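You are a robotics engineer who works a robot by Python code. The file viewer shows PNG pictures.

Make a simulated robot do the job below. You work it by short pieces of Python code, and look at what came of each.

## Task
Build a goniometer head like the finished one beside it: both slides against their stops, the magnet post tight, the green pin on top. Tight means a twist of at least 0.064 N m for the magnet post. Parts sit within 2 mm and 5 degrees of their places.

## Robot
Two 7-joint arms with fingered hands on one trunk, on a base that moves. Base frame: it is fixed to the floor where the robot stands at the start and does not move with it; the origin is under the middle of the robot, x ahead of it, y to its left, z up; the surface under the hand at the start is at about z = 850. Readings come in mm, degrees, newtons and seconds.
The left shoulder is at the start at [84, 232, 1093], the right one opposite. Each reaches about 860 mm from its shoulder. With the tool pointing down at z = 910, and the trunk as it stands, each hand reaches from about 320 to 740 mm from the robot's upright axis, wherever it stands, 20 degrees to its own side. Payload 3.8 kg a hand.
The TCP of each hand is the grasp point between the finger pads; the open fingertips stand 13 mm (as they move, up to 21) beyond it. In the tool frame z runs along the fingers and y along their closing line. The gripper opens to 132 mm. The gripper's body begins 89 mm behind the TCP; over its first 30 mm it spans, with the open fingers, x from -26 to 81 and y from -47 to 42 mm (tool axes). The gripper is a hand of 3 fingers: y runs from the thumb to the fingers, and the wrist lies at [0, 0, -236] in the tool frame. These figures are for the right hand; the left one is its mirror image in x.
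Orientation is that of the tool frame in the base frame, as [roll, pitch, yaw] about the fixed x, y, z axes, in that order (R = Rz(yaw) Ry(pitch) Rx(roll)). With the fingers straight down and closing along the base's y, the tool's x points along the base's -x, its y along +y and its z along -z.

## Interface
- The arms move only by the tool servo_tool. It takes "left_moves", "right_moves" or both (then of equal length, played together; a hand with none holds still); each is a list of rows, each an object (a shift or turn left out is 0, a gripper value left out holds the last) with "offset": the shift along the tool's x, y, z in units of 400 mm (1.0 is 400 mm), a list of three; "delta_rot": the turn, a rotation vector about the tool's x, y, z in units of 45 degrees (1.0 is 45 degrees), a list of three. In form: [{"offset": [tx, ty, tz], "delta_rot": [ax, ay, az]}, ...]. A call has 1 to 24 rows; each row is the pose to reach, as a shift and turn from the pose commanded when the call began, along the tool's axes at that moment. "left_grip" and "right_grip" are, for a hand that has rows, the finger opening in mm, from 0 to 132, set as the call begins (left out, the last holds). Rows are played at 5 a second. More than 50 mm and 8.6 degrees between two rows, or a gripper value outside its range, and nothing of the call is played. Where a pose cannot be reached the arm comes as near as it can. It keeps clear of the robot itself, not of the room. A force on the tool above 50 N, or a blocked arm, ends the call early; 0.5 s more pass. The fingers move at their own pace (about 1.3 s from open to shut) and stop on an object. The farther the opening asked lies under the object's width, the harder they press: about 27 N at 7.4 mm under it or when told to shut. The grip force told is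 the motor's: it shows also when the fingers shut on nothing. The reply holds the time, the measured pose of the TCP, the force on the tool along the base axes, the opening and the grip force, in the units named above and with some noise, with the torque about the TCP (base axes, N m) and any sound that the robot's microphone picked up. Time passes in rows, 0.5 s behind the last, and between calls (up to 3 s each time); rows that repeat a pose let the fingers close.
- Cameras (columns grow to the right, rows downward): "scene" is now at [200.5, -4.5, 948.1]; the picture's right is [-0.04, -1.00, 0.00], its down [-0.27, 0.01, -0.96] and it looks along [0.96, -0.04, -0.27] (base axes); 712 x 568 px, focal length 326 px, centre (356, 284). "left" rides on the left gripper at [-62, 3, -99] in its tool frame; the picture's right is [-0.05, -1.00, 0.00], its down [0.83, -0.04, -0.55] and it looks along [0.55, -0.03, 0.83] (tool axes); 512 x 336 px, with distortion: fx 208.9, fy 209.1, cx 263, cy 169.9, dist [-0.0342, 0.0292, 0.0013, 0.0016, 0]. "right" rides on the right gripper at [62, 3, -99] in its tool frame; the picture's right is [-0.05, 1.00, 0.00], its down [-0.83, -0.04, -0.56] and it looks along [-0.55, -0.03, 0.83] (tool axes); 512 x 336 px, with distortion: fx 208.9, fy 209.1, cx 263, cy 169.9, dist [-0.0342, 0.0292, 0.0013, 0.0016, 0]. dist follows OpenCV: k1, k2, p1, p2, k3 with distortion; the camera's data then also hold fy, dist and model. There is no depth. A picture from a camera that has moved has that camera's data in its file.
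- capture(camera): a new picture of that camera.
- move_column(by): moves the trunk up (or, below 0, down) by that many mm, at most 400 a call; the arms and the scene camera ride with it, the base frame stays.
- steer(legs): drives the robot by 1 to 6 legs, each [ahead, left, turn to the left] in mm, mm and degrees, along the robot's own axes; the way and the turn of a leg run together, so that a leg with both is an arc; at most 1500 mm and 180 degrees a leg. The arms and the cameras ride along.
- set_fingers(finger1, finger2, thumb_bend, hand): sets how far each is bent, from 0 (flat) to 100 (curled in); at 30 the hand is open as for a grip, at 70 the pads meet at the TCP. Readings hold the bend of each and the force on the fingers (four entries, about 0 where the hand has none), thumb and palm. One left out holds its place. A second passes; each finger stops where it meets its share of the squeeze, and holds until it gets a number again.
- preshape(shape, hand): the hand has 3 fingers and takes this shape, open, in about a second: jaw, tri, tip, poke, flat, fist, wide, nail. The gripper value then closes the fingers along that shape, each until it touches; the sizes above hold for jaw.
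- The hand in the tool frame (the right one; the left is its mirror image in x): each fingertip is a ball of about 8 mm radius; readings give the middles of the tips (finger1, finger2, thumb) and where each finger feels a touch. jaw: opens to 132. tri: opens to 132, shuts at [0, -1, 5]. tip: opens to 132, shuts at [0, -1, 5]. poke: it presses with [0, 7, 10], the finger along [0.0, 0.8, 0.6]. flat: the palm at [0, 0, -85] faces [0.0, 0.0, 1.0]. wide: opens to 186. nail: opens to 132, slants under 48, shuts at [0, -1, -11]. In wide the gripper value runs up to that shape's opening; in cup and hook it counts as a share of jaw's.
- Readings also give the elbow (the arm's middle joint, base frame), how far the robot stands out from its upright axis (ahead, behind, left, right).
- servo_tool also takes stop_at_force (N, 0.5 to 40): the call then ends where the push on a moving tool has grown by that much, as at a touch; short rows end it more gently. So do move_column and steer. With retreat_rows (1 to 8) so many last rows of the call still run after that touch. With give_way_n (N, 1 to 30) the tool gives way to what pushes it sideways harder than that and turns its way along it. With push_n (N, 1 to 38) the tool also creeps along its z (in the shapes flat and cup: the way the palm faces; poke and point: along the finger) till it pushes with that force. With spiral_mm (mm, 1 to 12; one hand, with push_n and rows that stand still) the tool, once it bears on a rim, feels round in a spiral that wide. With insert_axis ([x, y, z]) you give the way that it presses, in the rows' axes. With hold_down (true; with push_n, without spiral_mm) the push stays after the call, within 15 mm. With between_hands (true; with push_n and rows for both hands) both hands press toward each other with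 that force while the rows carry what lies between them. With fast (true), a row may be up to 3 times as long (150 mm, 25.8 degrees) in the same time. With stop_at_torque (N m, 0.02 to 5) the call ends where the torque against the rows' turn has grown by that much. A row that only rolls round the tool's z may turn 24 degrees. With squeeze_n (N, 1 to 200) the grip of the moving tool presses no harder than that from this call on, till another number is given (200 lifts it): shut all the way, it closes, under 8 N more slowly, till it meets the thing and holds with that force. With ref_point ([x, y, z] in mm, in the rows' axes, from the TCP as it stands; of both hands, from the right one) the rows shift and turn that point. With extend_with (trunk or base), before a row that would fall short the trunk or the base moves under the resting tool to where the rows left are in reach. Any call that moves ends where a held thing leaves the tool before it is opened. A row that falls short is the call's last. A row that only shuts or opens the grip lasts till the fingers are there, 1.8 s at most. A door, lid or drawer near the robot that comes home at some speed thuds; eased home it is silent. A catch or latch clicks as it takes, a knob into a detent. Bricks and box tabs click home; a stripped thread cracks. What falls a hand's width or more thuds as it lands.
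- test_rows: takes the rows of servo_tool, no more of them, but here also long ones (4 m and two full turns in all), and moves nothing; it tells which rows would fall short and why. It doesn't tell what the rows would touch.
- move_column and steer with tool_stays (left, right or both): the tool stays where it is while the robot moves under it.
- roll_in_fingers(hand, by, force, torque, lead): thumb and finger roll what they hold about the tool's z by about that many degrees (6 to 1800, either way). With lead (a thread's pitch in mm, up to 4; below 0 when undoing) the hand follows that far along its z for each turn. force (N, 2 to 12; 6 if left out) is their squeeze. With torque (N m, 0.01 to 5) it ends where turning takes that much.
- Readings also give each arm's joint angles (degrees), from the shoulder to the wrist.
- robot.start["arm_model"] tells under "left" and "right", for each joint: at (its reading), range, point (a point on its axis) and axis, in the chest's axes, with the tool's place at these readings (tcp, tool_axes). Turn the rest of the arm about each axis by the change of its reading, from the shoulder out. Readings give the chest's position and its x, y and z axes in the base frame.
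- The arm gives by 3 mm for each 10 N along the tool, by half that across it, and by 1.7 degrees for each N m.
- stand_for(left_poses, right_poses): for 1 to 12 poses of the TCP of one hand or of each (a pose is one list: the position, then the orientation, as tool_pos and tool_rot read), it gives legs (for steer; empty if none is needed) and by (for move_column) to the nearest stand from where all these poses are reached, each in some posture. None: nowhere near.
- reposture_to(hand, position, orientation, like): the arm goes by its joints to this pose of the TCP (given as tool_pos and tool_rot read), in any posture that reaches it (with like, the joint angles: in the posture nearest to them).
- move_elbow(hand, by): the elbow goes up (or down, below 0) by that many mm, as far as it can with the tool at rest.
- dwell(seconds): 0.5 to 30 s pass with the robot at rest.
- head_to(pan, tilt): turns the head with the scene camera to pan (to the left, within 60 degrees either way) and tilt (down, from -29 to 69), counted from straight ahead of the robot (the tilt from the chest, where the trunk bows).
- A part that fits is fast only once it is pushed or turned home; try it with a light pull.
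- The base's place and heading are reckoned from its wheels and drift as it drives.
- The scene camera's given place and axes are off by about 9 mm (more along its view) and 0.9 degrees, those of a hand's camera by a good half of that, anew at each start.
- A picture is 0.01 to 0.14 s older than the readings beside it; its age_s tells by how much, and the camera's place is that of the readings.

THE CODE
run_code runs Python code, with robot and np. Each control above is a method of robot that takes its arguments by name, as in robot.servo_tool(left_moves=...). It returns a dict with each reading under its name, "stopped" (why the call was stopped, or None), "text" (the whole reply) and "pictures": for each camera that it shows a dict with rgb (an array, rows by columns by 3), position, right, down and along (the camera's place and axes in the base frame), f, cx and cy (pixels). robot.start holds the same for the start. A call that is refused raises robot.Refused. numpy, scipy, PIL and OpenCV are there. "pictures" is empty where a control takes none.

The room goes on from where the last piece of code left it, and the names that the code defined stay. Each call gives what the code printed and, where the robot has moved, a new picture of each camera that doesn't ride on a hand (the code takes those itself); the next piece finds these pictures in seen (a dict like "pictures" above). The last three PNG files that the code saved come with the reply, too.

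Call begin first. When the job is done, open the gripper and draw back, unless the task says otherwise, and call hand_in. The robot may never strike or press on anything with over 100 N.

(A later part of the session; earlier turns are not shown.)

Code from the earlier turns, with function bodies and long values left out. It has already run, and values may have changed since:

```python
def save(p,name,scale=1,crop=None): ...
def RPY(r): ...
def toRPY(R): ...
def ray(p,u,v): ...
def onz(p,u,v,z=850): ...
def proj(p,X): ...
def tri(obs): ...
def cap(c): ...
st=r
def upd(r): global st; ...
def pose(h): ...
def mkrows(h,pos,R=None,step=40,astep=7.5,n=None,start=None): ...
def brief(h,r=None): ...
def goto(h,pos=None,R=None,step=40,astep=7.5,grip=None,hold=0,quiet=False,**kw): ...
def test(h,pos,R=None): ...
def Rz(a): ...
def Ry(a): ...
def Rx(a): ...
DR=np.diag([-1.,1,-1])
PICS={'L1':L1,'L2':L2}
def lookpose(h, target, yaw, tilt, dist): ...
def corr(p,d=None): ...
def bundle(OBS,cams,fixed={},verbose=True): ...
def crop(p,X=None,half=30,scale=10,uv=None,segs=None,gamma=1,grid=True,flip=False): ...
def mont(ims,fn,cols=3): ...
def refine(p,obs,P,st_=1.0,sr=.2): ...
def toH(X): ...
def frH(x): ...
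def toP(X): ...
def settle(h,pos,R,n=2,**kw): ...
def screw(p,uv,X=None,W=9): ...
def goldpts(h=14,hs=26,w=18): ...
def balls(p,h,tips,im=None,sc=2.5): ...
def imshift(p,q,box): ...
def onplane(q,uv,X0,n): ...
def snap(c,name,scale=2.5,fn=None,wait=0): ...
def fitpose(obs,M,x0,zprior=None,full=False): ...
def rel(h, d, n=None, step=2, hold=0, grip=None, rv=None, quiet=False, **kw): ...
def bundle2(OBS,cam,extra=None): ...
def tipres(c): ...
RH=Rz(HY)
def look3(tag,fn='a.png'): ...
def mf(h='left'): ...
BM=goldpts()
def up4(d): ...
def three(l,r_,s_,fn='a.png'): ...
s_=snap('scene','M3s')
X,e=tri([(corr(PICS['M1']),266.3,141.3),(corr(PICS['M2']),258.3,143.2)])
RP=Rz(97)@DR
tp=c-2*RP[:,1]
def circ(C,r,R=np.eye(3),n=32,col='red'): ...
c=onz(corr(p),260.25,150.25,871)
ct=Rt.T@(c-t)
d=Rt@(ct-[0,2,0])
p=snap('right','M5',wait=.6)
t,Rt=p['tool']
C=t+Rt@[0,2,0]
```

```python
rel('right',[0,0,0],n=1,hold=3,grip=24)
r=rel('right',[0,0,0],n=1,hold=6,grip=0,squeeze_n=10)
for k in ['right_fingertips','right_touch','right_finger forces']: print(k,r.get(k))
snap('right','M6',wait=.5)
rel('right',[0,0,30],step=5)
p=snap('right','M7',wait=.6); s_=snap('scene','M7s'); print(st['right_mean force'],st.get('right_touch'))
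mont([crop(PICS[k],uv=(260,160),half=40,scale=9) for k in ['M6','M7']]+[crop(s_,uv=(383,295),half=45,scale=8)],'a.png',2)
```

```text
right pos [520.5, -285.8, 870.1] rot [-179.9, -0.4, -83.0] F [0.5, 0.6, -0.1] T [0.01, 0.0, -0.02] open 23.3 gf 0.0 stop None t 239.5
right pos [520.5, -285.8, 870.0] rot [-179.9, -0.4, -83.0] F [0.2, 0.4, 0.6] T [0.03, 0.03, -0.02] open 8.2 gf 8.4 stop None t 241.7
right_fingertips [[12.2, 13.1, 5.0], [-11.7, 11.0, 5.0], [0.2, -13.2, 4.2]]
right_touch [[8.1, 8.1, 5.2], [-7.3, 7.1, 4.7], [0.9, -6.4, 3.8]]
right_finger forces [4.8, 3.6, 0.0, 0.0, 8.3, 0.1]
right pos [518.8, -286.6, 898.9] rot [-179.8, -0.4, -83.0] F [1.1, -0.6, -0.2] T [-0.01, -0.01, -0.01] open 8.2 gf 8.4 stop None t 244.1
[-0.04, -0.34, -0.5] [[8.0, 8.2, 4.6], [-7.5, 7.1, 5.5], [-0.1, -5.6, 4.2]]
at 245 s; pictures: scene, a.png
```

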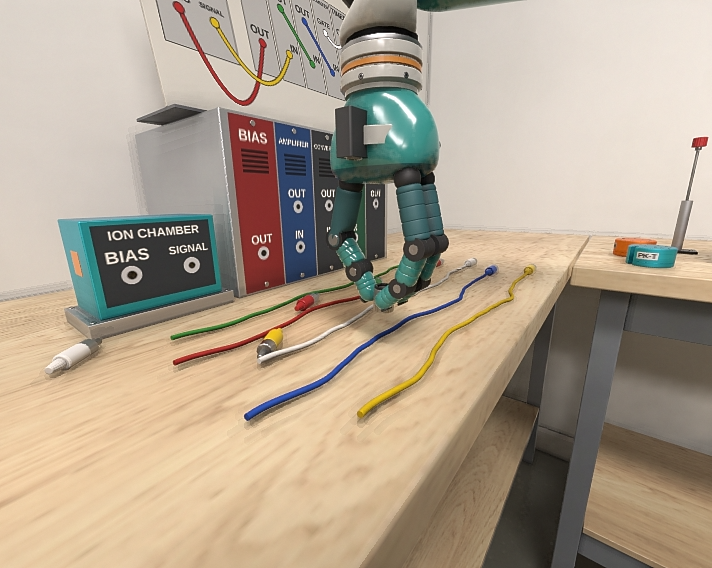

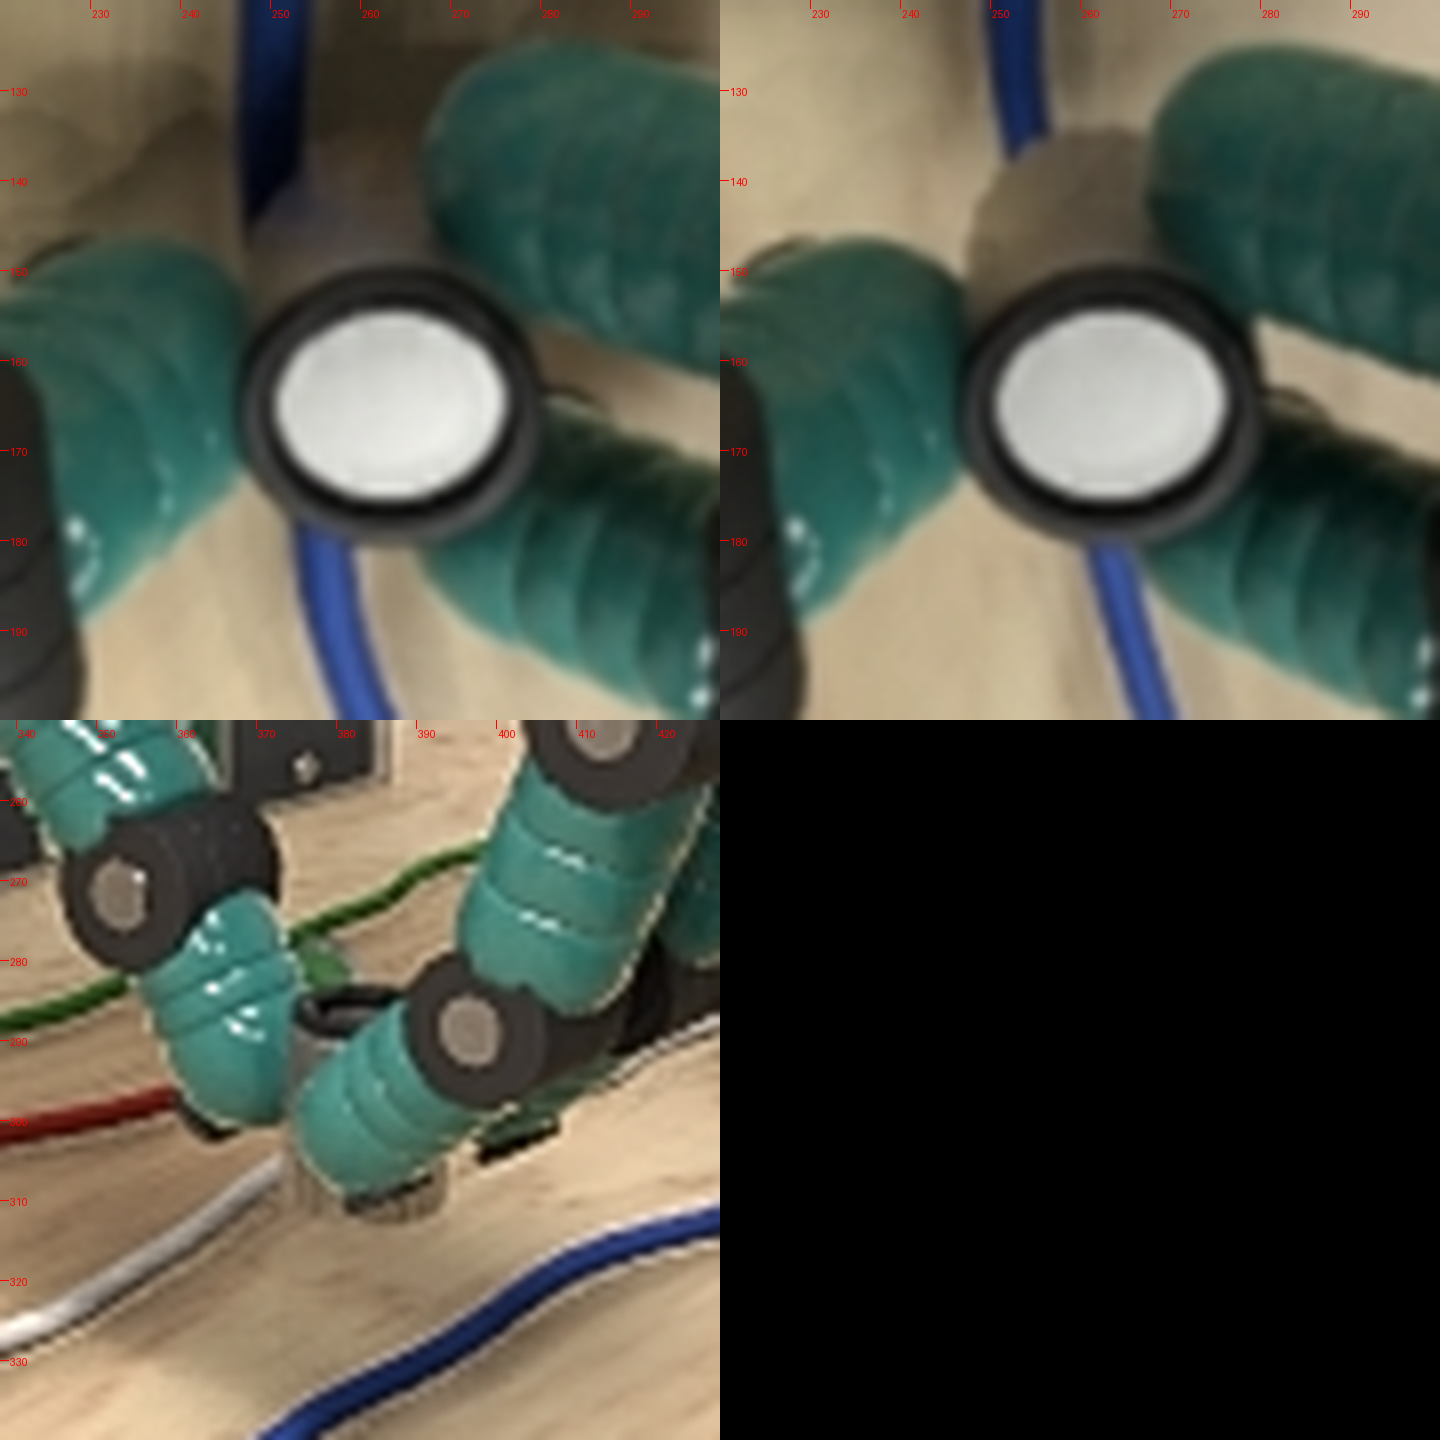

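```python
RP=Rz(97)@DR
goto('right',[520,-270,1010],RP,step=20)
upd(robot.head_to(pan=20,tilt=8))
ST=np.array([564,115.5,957.])
tp=ST-2.3*RP[:,1]
test('right',[tp[0],tp[1],1010],RP); test('right',[tp[0],tp[1],965],RP)
goto('right',[tp[0],tp[1],1010],RP,step=30)
goto('right',[tp[0],tp[1],988],RP,step=8,hold=2)
upd(robot.dwell(seconds=.8)); print(st['right_joint angles'])
p=snap('right','N1'); s_=snap('scene','N1s')
mont([crop(p,uv=(260,145),half=50,scale=8),crop(s_,ST,half=50,scale=8)],'a.png',2)
```

```text
right pos [522.7, -269.8, 1010.2] rot [180.0, -0.1, -83.0] F [0.5, -0.1, -0.4] T [0.0, -0.02, -0.03] open 8.2 gf 8.8 stop None t 246.3
every row is in reach
right fingertips at the last pose, as now bent (base frame): [[554.0, 102.0, 1007.0], [553.0, 126.0, 1007.0], [579.0, 117.0, 1008.0]]
every row is in reach
right fingertips at the last pose, as now bent (base frame): [[554.0, 103.0, 962.0], [553.0, 127.0, 962.0], [579.0, 118.0, 963.0]]
right pos [564.8, 116.7, 1011.0] rot [179.8, -0.2, -83.0] F [-0.6, -0.6, -0.3] T [-0.03, 0.01, -0.01] open 8.2 gf 9.2 stop None t 251.1
right pos [567.4, 114.9, 987.2] rot [-179.9, 0.4, -83.0] F [0.2, -1.0, -0.7] T [-0.01, -0.02, 0.0] open 8.2 gf 10.4 stop None t 252.2
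[143.3, 27.1, -89.3, 89.4, -60.6, 79.7, 81.2]
at 253 s; pictures: scene, a.png
```

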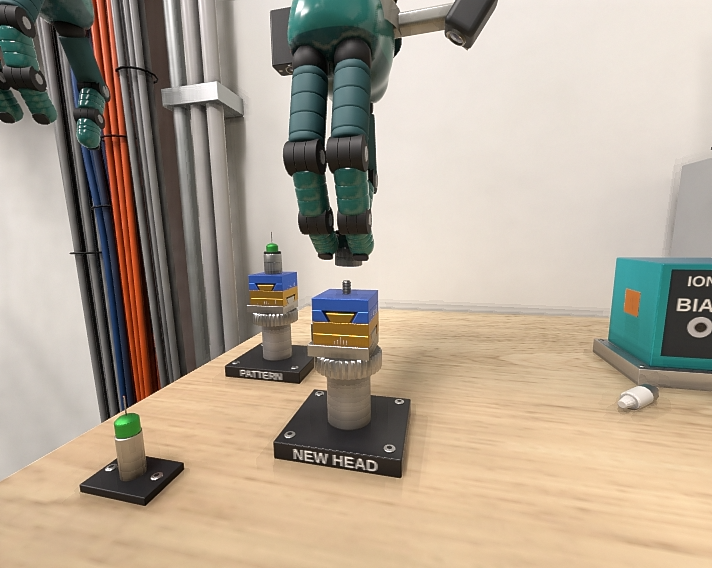

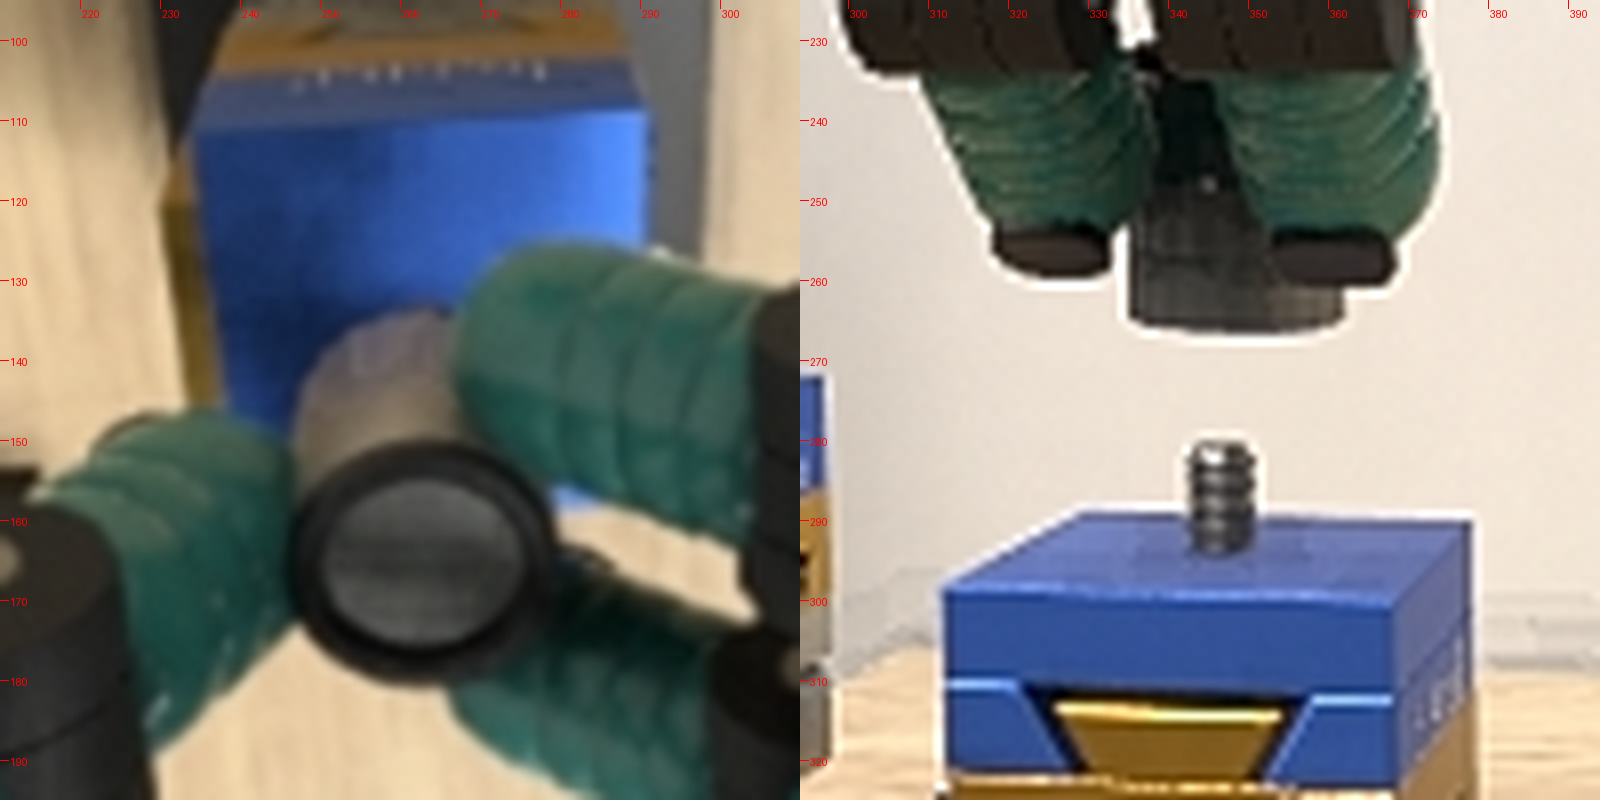

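```python
def postoff(p,bpts,ring,s_,upost,ustud,gap):
    t,Rt=p['tool']; q=corr(p)
    x=fitpose({p['name']:bpts},BM,[564,116,934,7.3],zprior=t[2]-19.3-gap-23)
    c=onplane(q,ring,t+Rt@[0,0,-1.5],Rt[:,2]); cb=c+Rt@[0,0,21]
    e=(x[:3]-cb); print('post in tool',Rt.T@(c-t),'stud-post (right cam, head axes)',RH.T@e)
    qs=corr(s_); dist=np.linalg.norm(ST-qs['position']); lat=(ustud-upost)*dist/qs['f']
    rs=qs['right']; print('scene lateral',lat,'along',RH.T@rs)
    ea=(RH.T@e)[0]; r2=RH.T@rs; eb=(lat-ea*r2[0])/r2[1]; print('combined',ea,eb); return np.array([ea,eb,0]),x
p['name']='N1'
e,x=postoff(p,dict(tpm=(234,111.8),tmm=(290.8,108.8),bpm=(237,104.5),bmm=(288.6,101.7)),(262.8,165.5),s_,348.5,346.6,9.8)
t,Rt=p['tool']; c=onplane(corr(p),(262.8,165.5),t+Rt@[0,0,-1.5],Rt[:,2])
sq=[Rz(x[3])@BM[k]+x[:3] for k in ['tpm','tmm','tmp','tpp','tpm']]
mont([crop(p,uv=(260,145),half=50,scale=9,segs=circ(c,9,Rt)+circ(c+Rt@[0,0,21],9,Rt,col='yellow')+[(sq[i],sq[i+1],'white') for i in range(4)])],'a.png',2)
```

```text
fit [563.27 115.89 935.1    7.48] rms 0.44
post in tool [ 0.64  2.63 -1.5 ] stud-post (right cam, head axes) [ -0.36   2.29 -32.69]
scene lateral -1.2546979091274346 along [ 0.22 -0.98 -0.  ]
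combined -0.3566570966707748 1.2061644754444667
at 253 s; pictures: a.png
```

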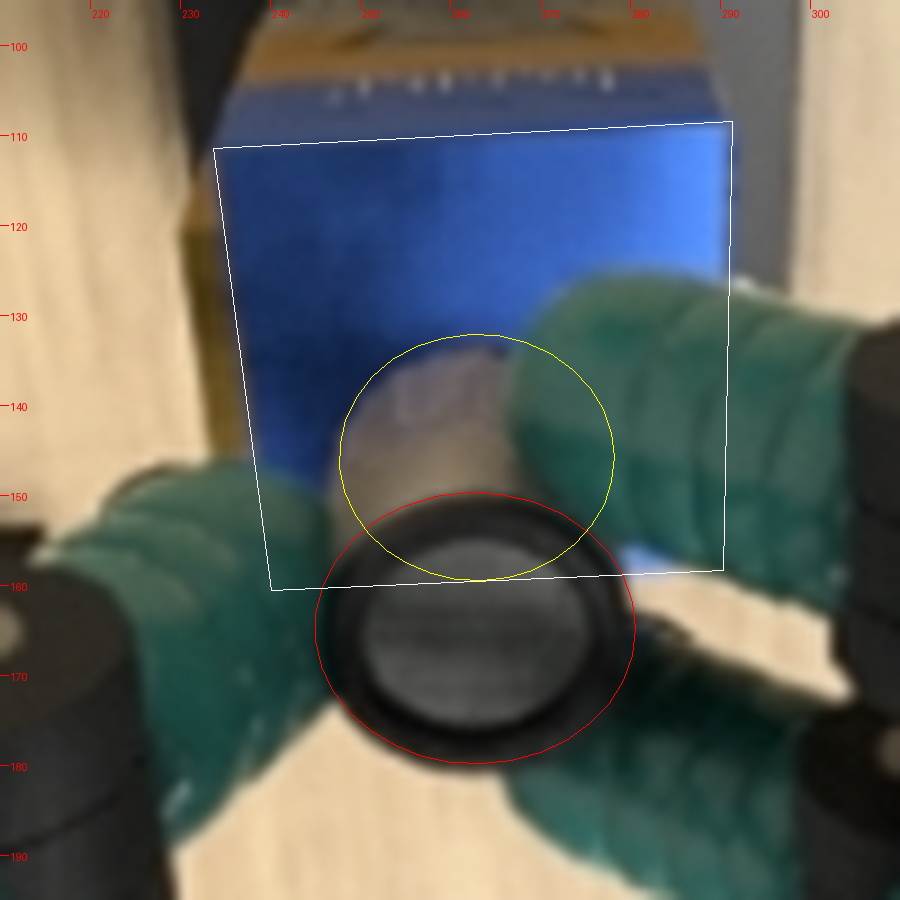

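```python
rel('right',RH@[-.4,1.3,-7.5],step=1.5,hold=2,stop_at_force=2.5,rv=RP@[0,0,0])
upd(robot.dwell(seconds=.8))
def two(tag,fn='a.png'):
    p=snap('right',tag); p['name']=tag; s_=snap('scene',tag+'s')
    mont([crop(p,uv=(260,145),half=45,scale=9),crop(s_,uv=(346,280),half=40,scale=10)],fn,2); return p,s_
p,s_=two('N2')
```

```text
right pos [567.5, 116.3, 981.4] rot [-179.8, 0.4, -83.0] F [-0.1, 0.1, -0.4] T [0.01, -0.01, 0.01] open 8.2 gf 9.3 stop None t 254.8
at 256 s; pictures: scene, a.png
```

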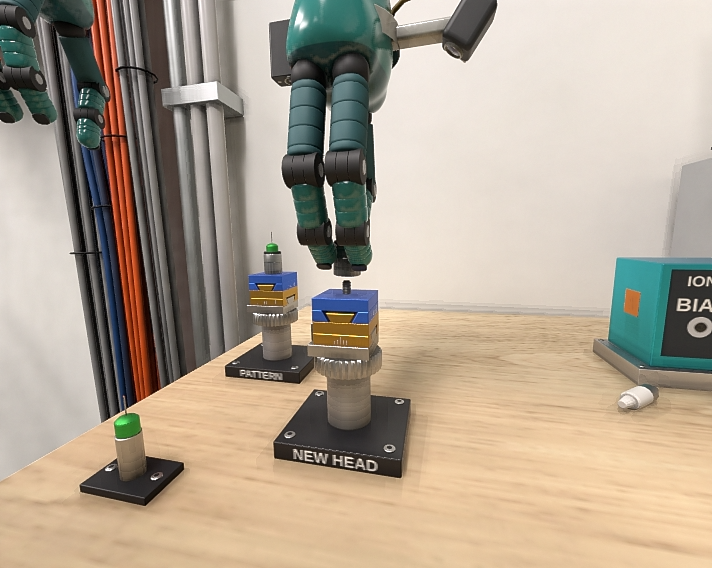

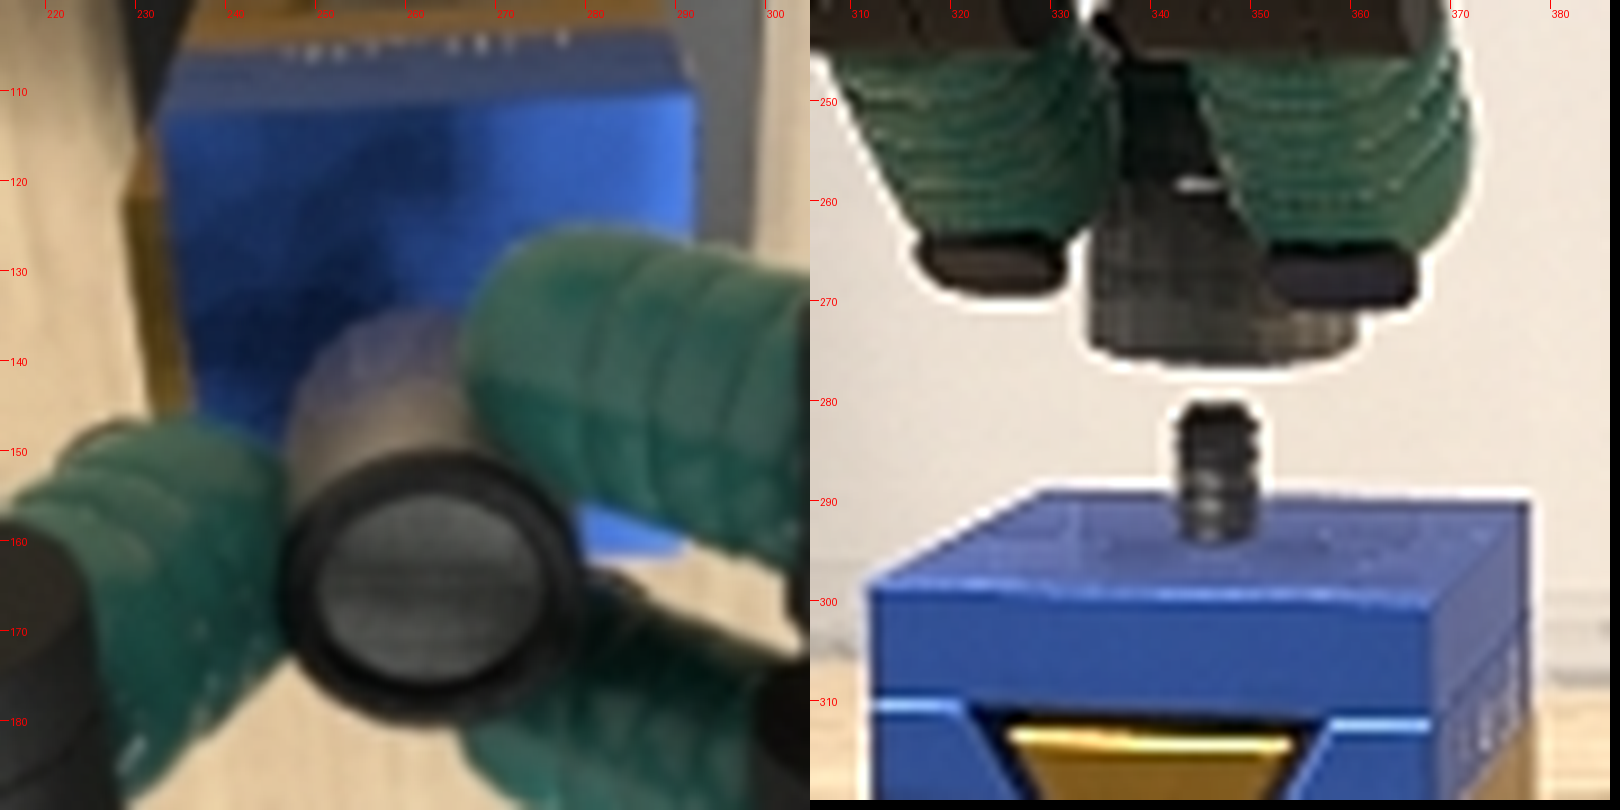

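```python
r=rel('right',RH@[-.3,.5,-13],step=.7,stop_at_force=3)
mf('right')
p,s_=two('N3')
```

```text
right pos [566.4, 117.3, 969.6] rot [-179.8, 0.4, -83.0] F [-0.2, 0.3, 1.5] T [-0.01, 0.02, 0.0] open 8.3 gf 9.9 stop stopped in row 19 (right hand): the force on the tool changed by as much as was asked; the commanded pose now lies on the row's line, as far along as the tool got t 259.9
meanF head axes [-0.07 -0.35  1.03] T [-0.02, -0.03, 0.01] [6.5, 4.0, 0.0, 0.0, 9.8, 0.1] pos [  3.94  -1.79 969.6 ]
at 260 s; pictures: scene, a.png
```

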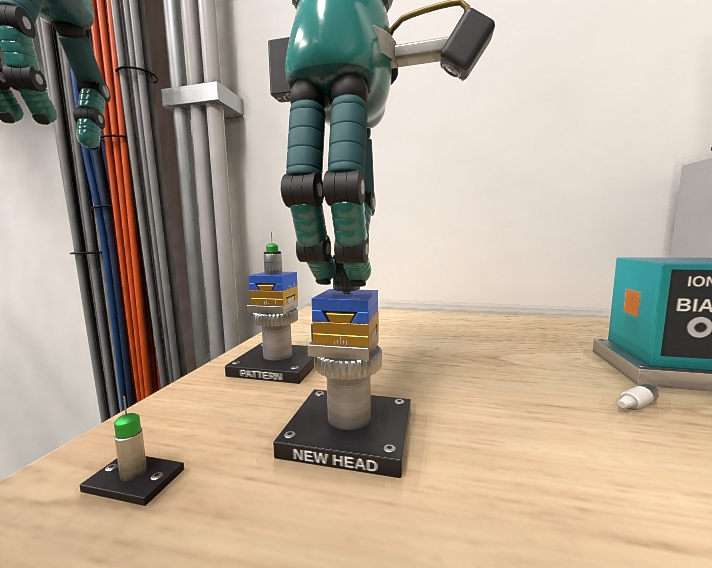

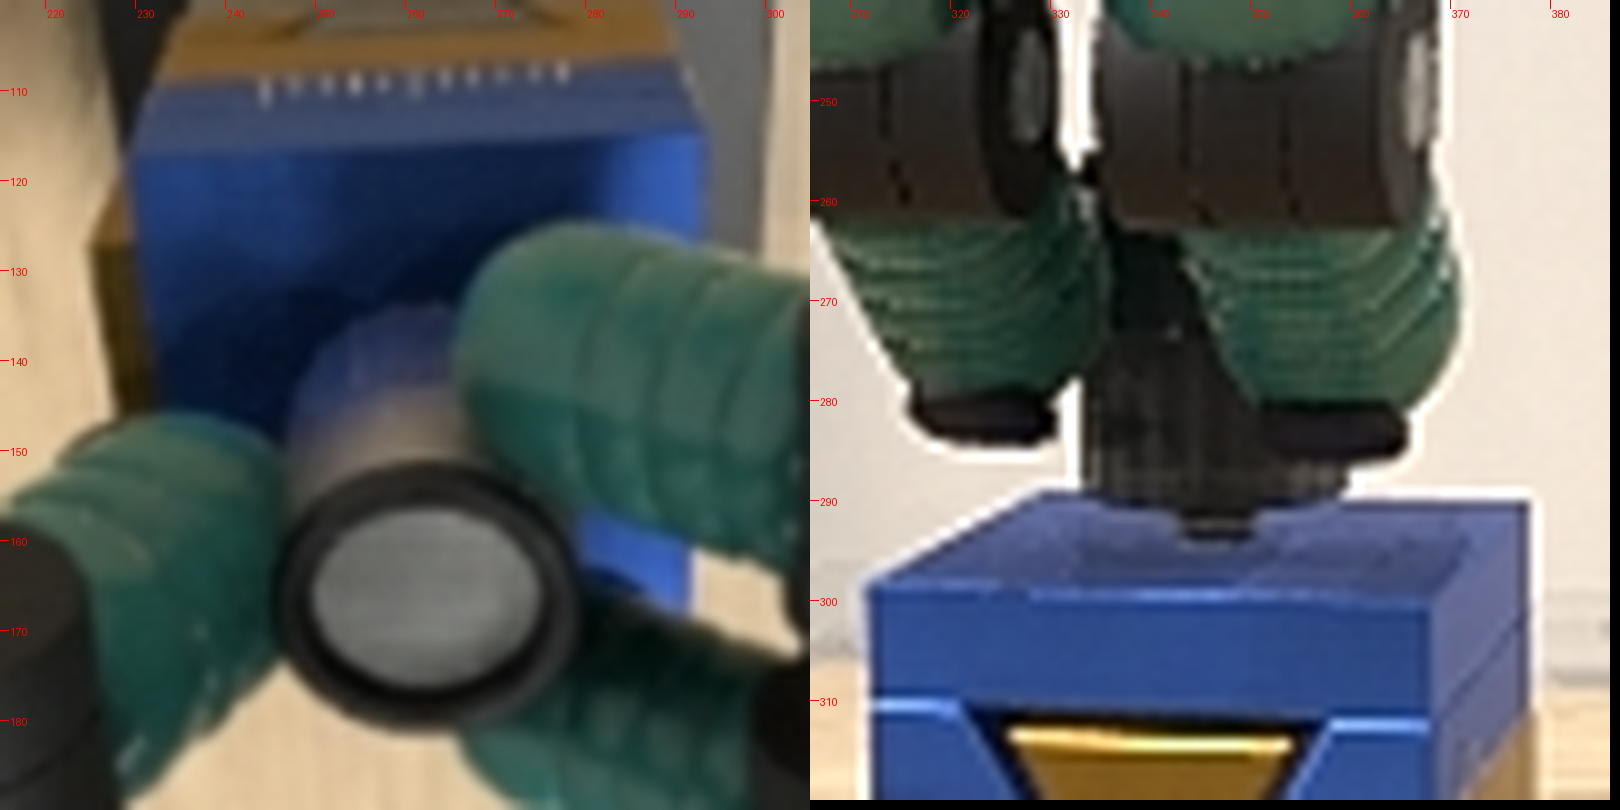

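```python
r=upd(robot.roll_in_fingers(hand='right',by=360,force=6,torque=0.08,lead=1.0)); print(r['text'])
upd(robot.dwell(seconds=.6))
p,s_=two('N4')
```

```text
time: 287.2
left_tool_pos: [559.0, 378.5, 1089.6]
left_tool_rot: [179.8, 0.2, -60.2]
left_wrist_force: [-0.2, -0.4, 0.2]
left_mean force: [-0.01, 0.05, 0.03]
left_torque: [-0.02, -0.02, -0.02]
left_opening: 57.9
left_finger_force: 0.1
left_shape: jaw
left_bend: [53.0, 53.0, 52.0]
left_finger forces: [0.0, 0.0, 0.0, 0.0, 0.1, 0.1]
left_fingertips: [[-11.8, 37.7, 5.3], [12.0, 37.1, 5.2], [-0.5, -37.2, 4.1]]
left_joint angles: [122.3, 104.5, -66.3, 109.6, -63.3, 111.0, 69.0]
left_elbow: [330.4, 530.4, 1209.9]
right_tool_pos: [562.6, 114.5, 970.1]
right_tool_rot: [-179.9, 0.1, -83.4]
right_wrist_force: [0.6, 0.1, 0.8]
right_mean force: [0.11, -0.19, -0.12]
right_torque: [-0.05, -0.02, -0.01]
right_opening: 11.4
right_finger_force: 0.0
right_shape: tip
right_bend: [68.0, 66.0, 66.0]
right_finger forces: [0.2, 0.3, 0.0, 0.0, 0.6, 0.0]
right_fingertips: [[12.0, 12.2, 5.4], [-12.1, 15.4, 6.3], [-0.1, -16.6, 4.2]]
right_touch: [-, -, [-0.3, -7.5, 3.5]]
right_joint angles: [133.4, 25.9, -79.7, 91.2, -70.8, 86.4, 86.7]
right_elbow: [551.7, -184.1, 1213.2]
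trunk travel left (down, up): [-392.0, 90.0]
robot x, y, heading: [169.1, 2.5, -0.0]
stands out: [464.0, 280.0, 602.0, 300.0]
chest position: [203.6, -0.5, 1093.9]
chest axes: [[0.9089, -0.0019, -0.417], [0.0021, 1.0, 0.0], [0.417, -0.0009, 0.9089]]
head pan, tilt: [19.9, 8.0]
fingers rolled: 360.0
strokes: 4
at 288 s; pictures: scene, a.png
```

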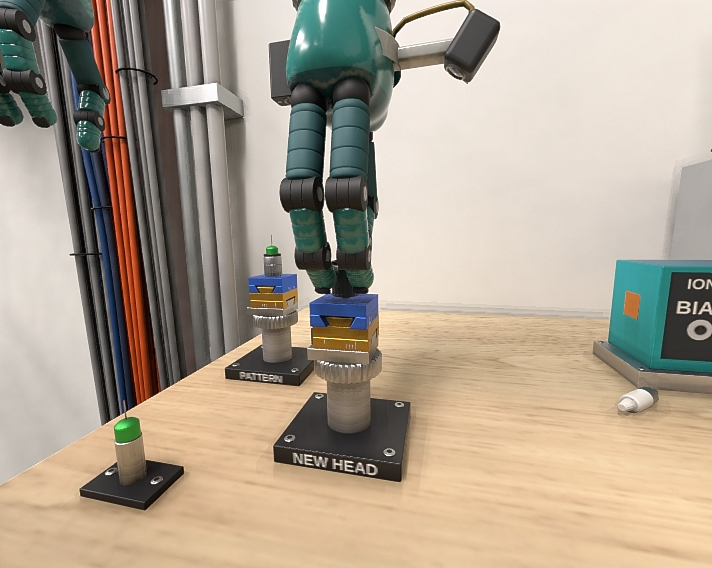

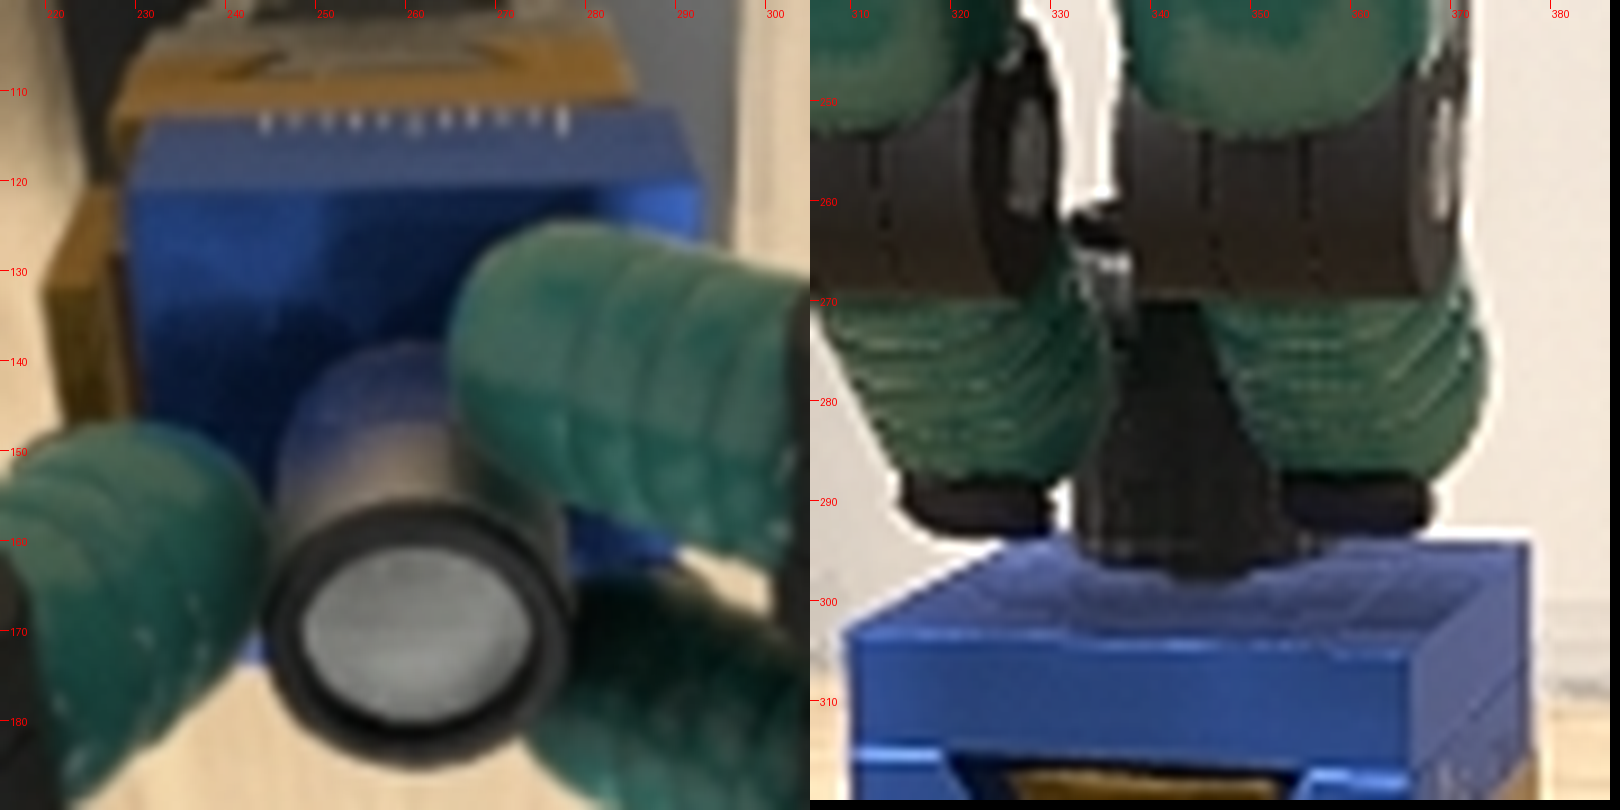

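```python
def ringpos(p,uv,zt=-1.5):
    t,Rt=p['tool']; c=onplane(corr(p),uv,t+Rt@[0,0,zt],Rt[:,2]); return Rt.T@(c-t)
ct=ringpos(p,(261,170.5),-2.3); print(ct)
rel('right',[0,0,0],n=1,hold=2,grip=18)
d=pose('right')[1]@[ct[0]-.3,ct[1]-2,0]
rel('right',d,n=2,hold=2)
r=upd(robot.roll_in_fingers(hand='right',by=450,force=6,torque=0.08,lead=1.0)); print(r['text'][-120:]); brief('right')
upd(robot.dwell(seconds=.6))
p,s_=two('N5')
```

```text
[-1.81  1.6  -2.3 ]
right pos [562.5, 114.5, 970.1] rot [-179.9, 0.1, -83.4] F [-0.1, -0.2, 0.2] T [0.0, 0.02, -0.02] open 17.7 gf 0.0 stop None t 289.0
right pos [562.8, 116.9, 969.7] rot [-179.9, 0.2, -83.4] F [0.1, 0.1, 0.4] T [0.01, 0.03, 0.0] open 18.1 gf 0.2 stop None t 289.8
9, -0.4176], [0.0021, 1.0, 0.0], [0.4176, -0.0009, 0.9086]]
head pan, tilt: [19.9, 8.0]
fingers rolled: 450.0
strokes: 4
right pos [559.9, 114.2, 968.7] rot [179.8, 0.5, -173.5] F [0.4, -0.4, 0.1] T [0.0, 0.0, 0.01] open 16.6 gf 0.0 stop None t 318.2
at 319 s; pictures: scene, a.png
```

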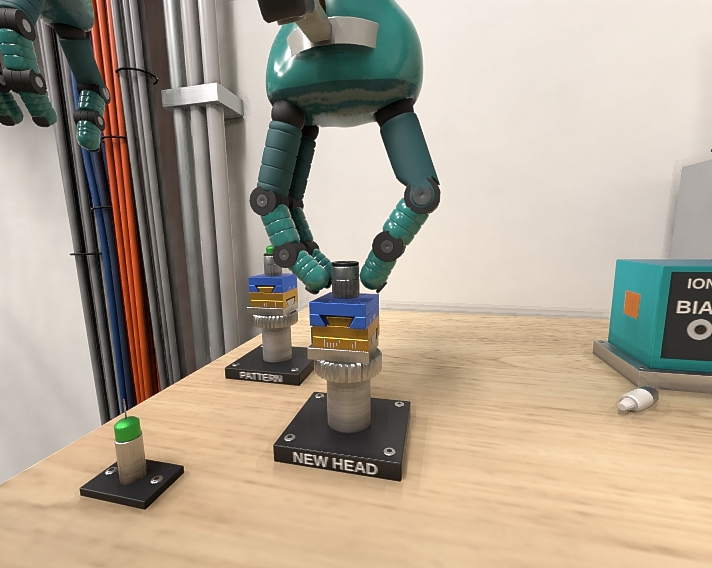

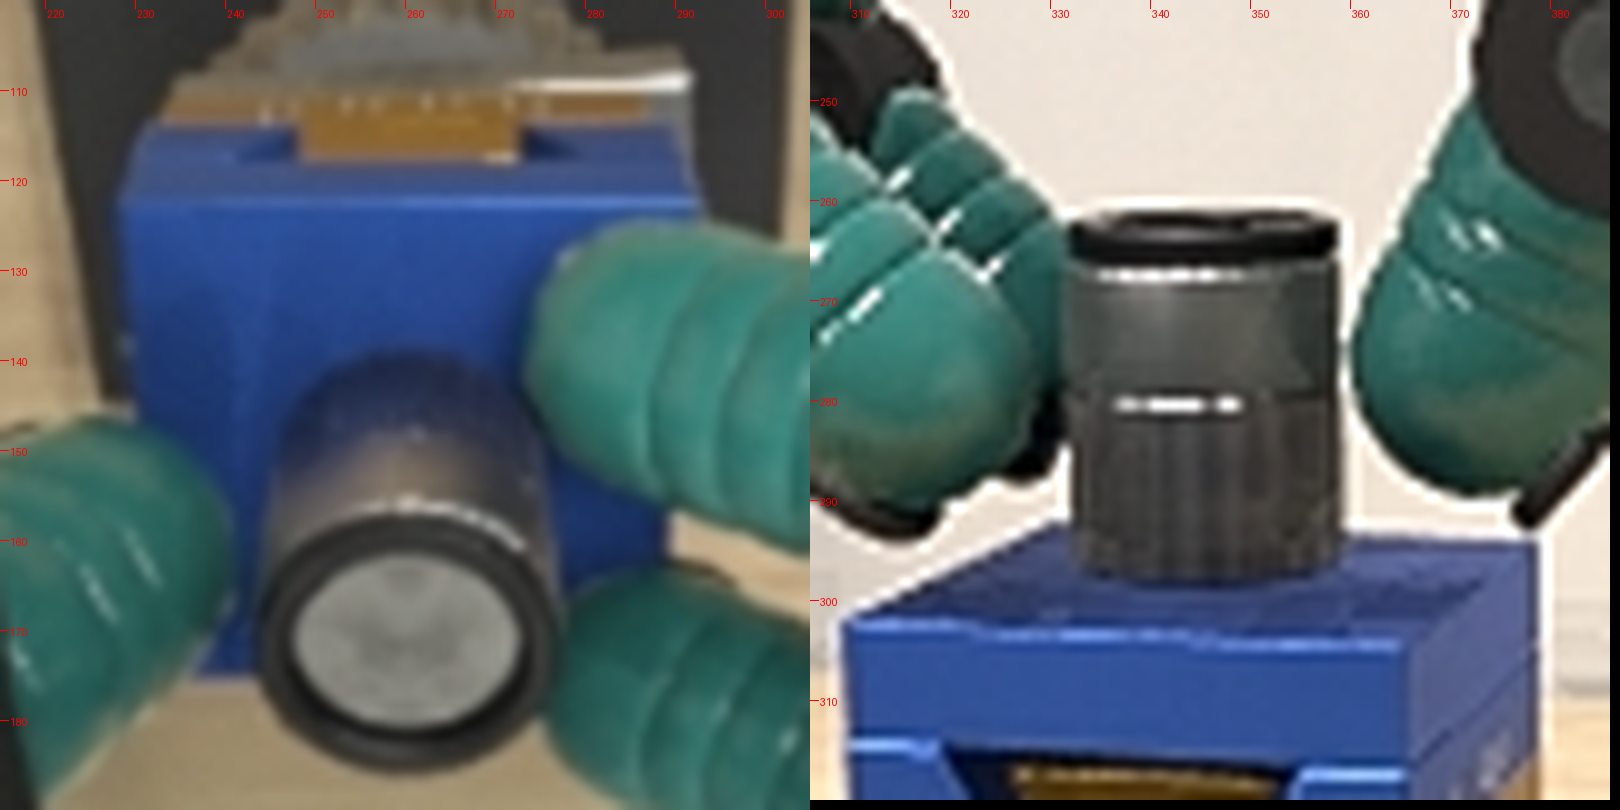

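```python
ct=ringpos(p,(260.3,171.5),-2.3); print(ct,st['right_joint angles'])
d=pose('right')[1]@[ct[0]-.3,ct[1]-2,0]
rel('right',d,n=2,hold=2)
goto('right',None,Rz(97)@DR,astep=7,hold=1,grip=26)
p=snap('right','N6',wait=.6)
mont([crop(p,uv=(260,150),half=45,scale=9)],'a.png'); print(st['right_joint angles'])
```

```text
[-2.41  1.22 -2.3 ] [145.4, 26.8, -94.3, 92.6, -59.0, 74.0, 172.3]
right pos [560.8, 114.8, 968.3] rot [179.8, 0.5, -173.5] F [0.0, -1.0, 0.2] T [-0.01, -0.02, -0.01] open 16.6 gf 0.1 stop None t 319.7
right pos [561.0, 112.4, 968.0] rot [-179.8, 0.1, -82.7] F [-0.7, 0.1, 0.4] T [-0.02, 0.0, 0.01] open 25.0 gf 0.1 stop None t 322.7
[135.5, 26.4, -82.3, 91.9, -68.9, 84.1, 85.9]
at 323 s; pictures: scene, a.png
```

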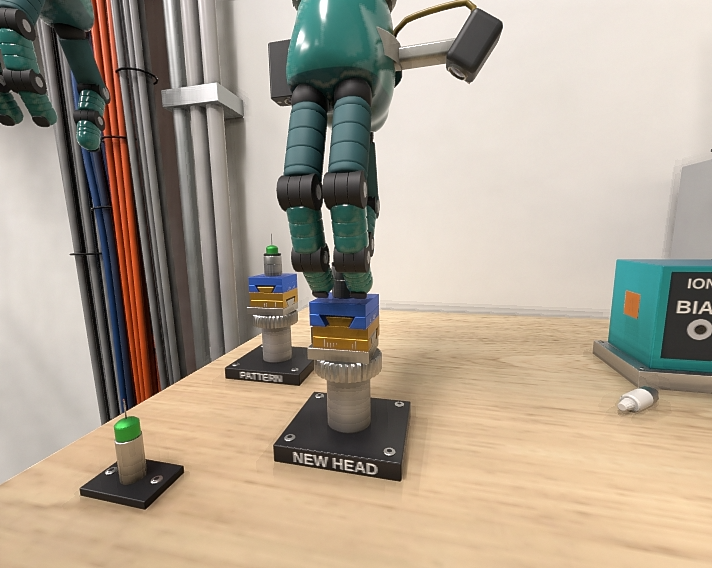

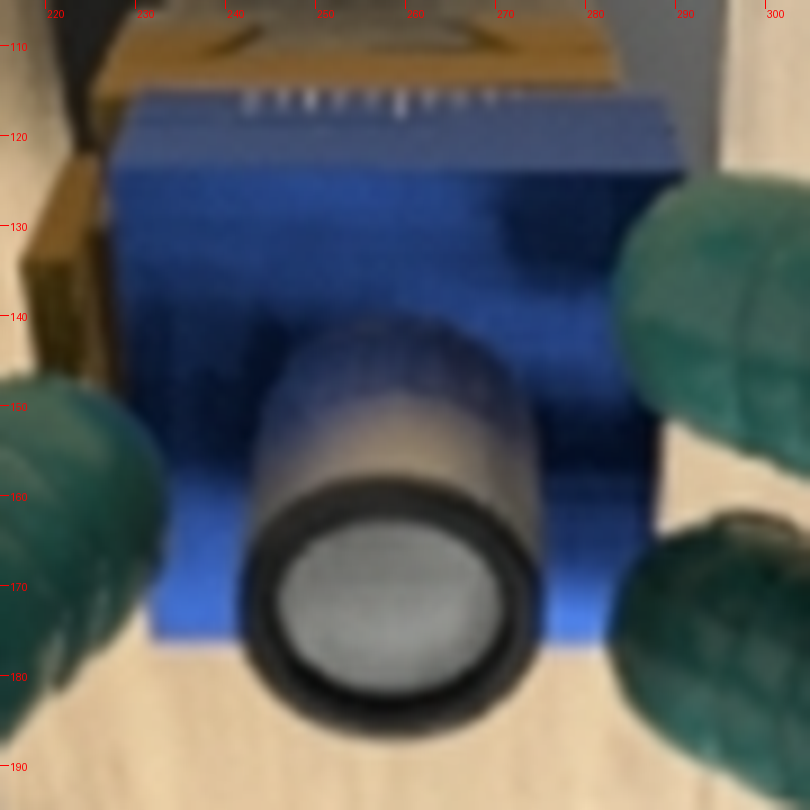

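```python
ct=ringpos(p,(258.3,172.5),-2.3); print(ct)
d=pose('right')[1]@[ct[0]-.3,ct[1]-2,0]
rel('right',d,n=2,hold=2)
p=snap('right','N7',wait=.6); print(imshift(PICS['N6'],p,(243,158,275,188)))
r=upd(robot.roll_in_fingers(hand='right',by=540,force=8,torque=0.085,lead=1.0)); print(r['text'][-330:]); brief('right')
upd(robot.dwell(seconds=.6))
p,s_=two('N8')
```

```text
[-2.99  0.17 -2.3 ]
right pos [561.3, 116.9, 969.1] rot [-179.9, 0.2, -82.9] F [0.3, -0.2, 0.4] T [0.0, 0.0, 0.01] open 25.0 gf 0.0 stop None t 324.1
[ 2.72 -6.49]
robot x, y, heading: [169.1, 2.5, -0.0]
stands out: [460.0, 280.0, 602.0, 299.0]
chest position: [203.6, -0.6, 1093.6]
chest axes: [[0.9086, -0.0018, -0.4176], [0.0021, 1.0, 0.0001], [0.4176, -0.001, 0.9086]]
head pan, tilt: [19.9, 8.0]
fingers rolled: 408.0
strokes: 7
stopped: the twist at the wrist rose to the torque asked for
right pos [555.7, 112.3, 969.2] rot [179.5, -0.1, -119.3] F [-0.6, -1.5, 1.1] T [0.01, 0.02, 0.0] open 14.0 gf 0.1 stop the twist at the wrist rose to the torque asked for t 377.3
at 378 s; pictures: scene, a.png
```

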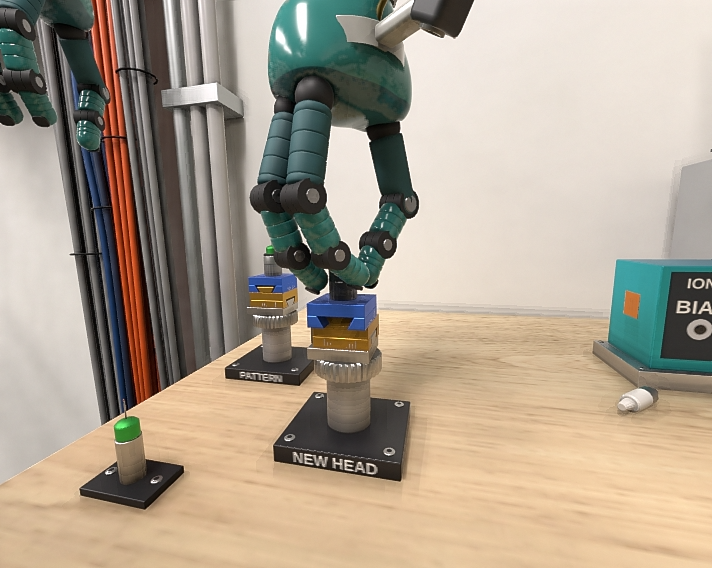

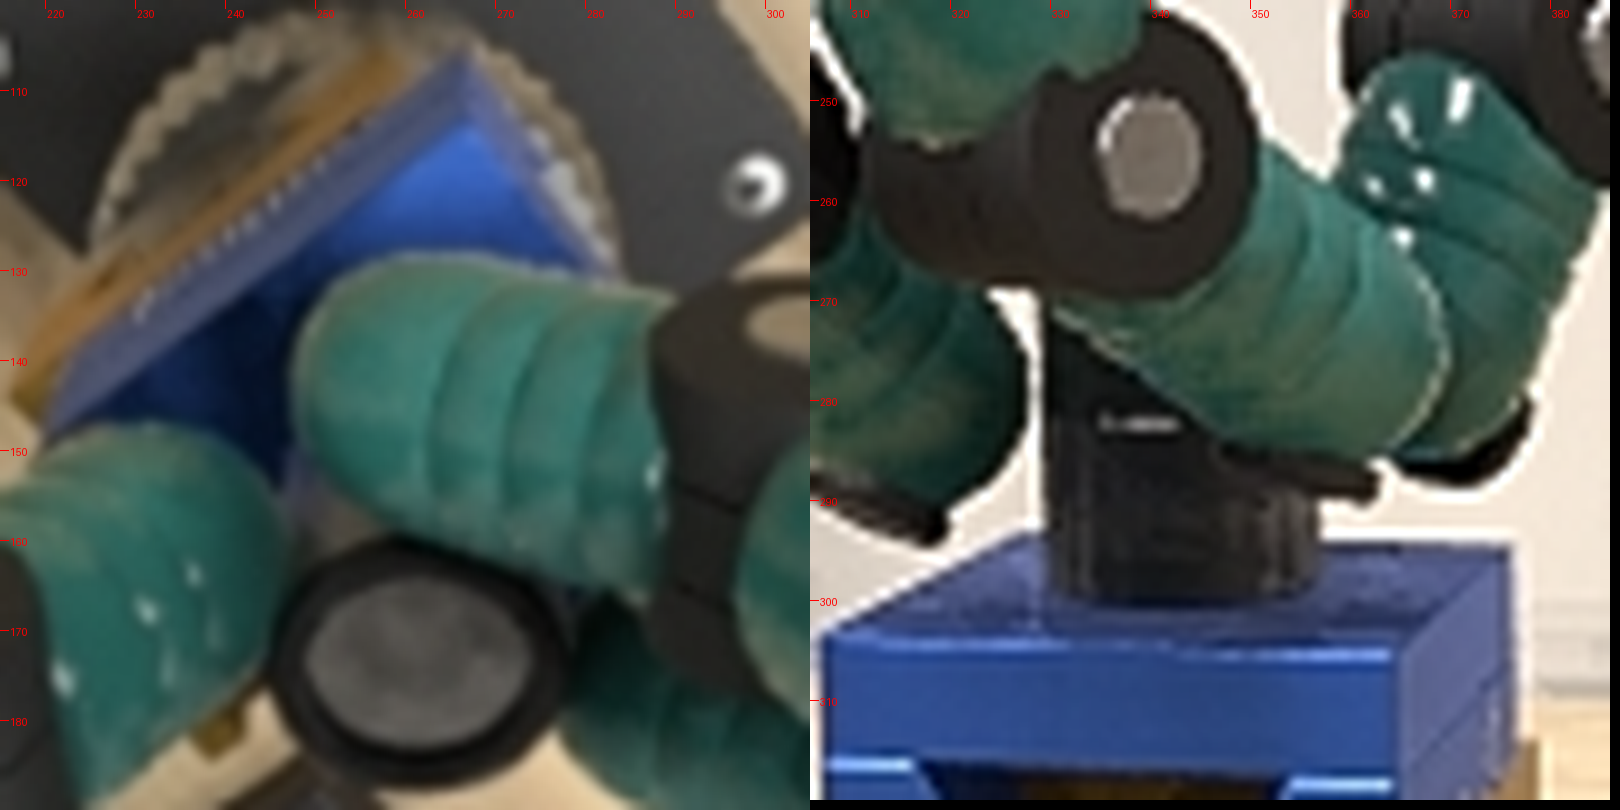

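```python
rel('right',[0,0,0],n=1,hold=4,grip=28)
ct=ringpos(p,(261.5,174),-1.8); print(ct)
d=pose('right')[1]@[ct[0]-.3,ct[1]-2,0]
rel('right',d,n=2,hold=1)
goto('right',None,Rz(105)@DR,astep=7,hold=1)
upd(robot.dwell(seconds=.6))
p,s_=two('N9'); print(st['right_fingertips'])
```

```text
right pos [555.7, 112.6, 969.1] rot [179.5, -0.1, -119.3] F [0.3, 0.6, 0.1] T [0.0, 0.0, 0.02] open 27.9 gf 0.0 stop None t 379.5
[-4.34  1.73 -1.8 ]
right pos [556.6, 114.5, 969.2] rot [179.5, -0.1, -119.2] F [-0.3, -0.3, -0.4] T [0.0, -0.02, -0.01] open 27.9 gf 0.2 stop None t 380.2
right pos [559.7, 115.8, 968.4] rot [179.9, 0.1, -74.9] F [-0.1, 0.4, -0.2] T [0.01, -0.02, -0.01] open 27.9 gf 0.0 stop None t 382.0
[[12.0, 21.8, 5.1], [-12.0, 21.5, 6.2], [0.9, -23.2, 4.1]]
at 383 s; pictures: scene, a.png
```

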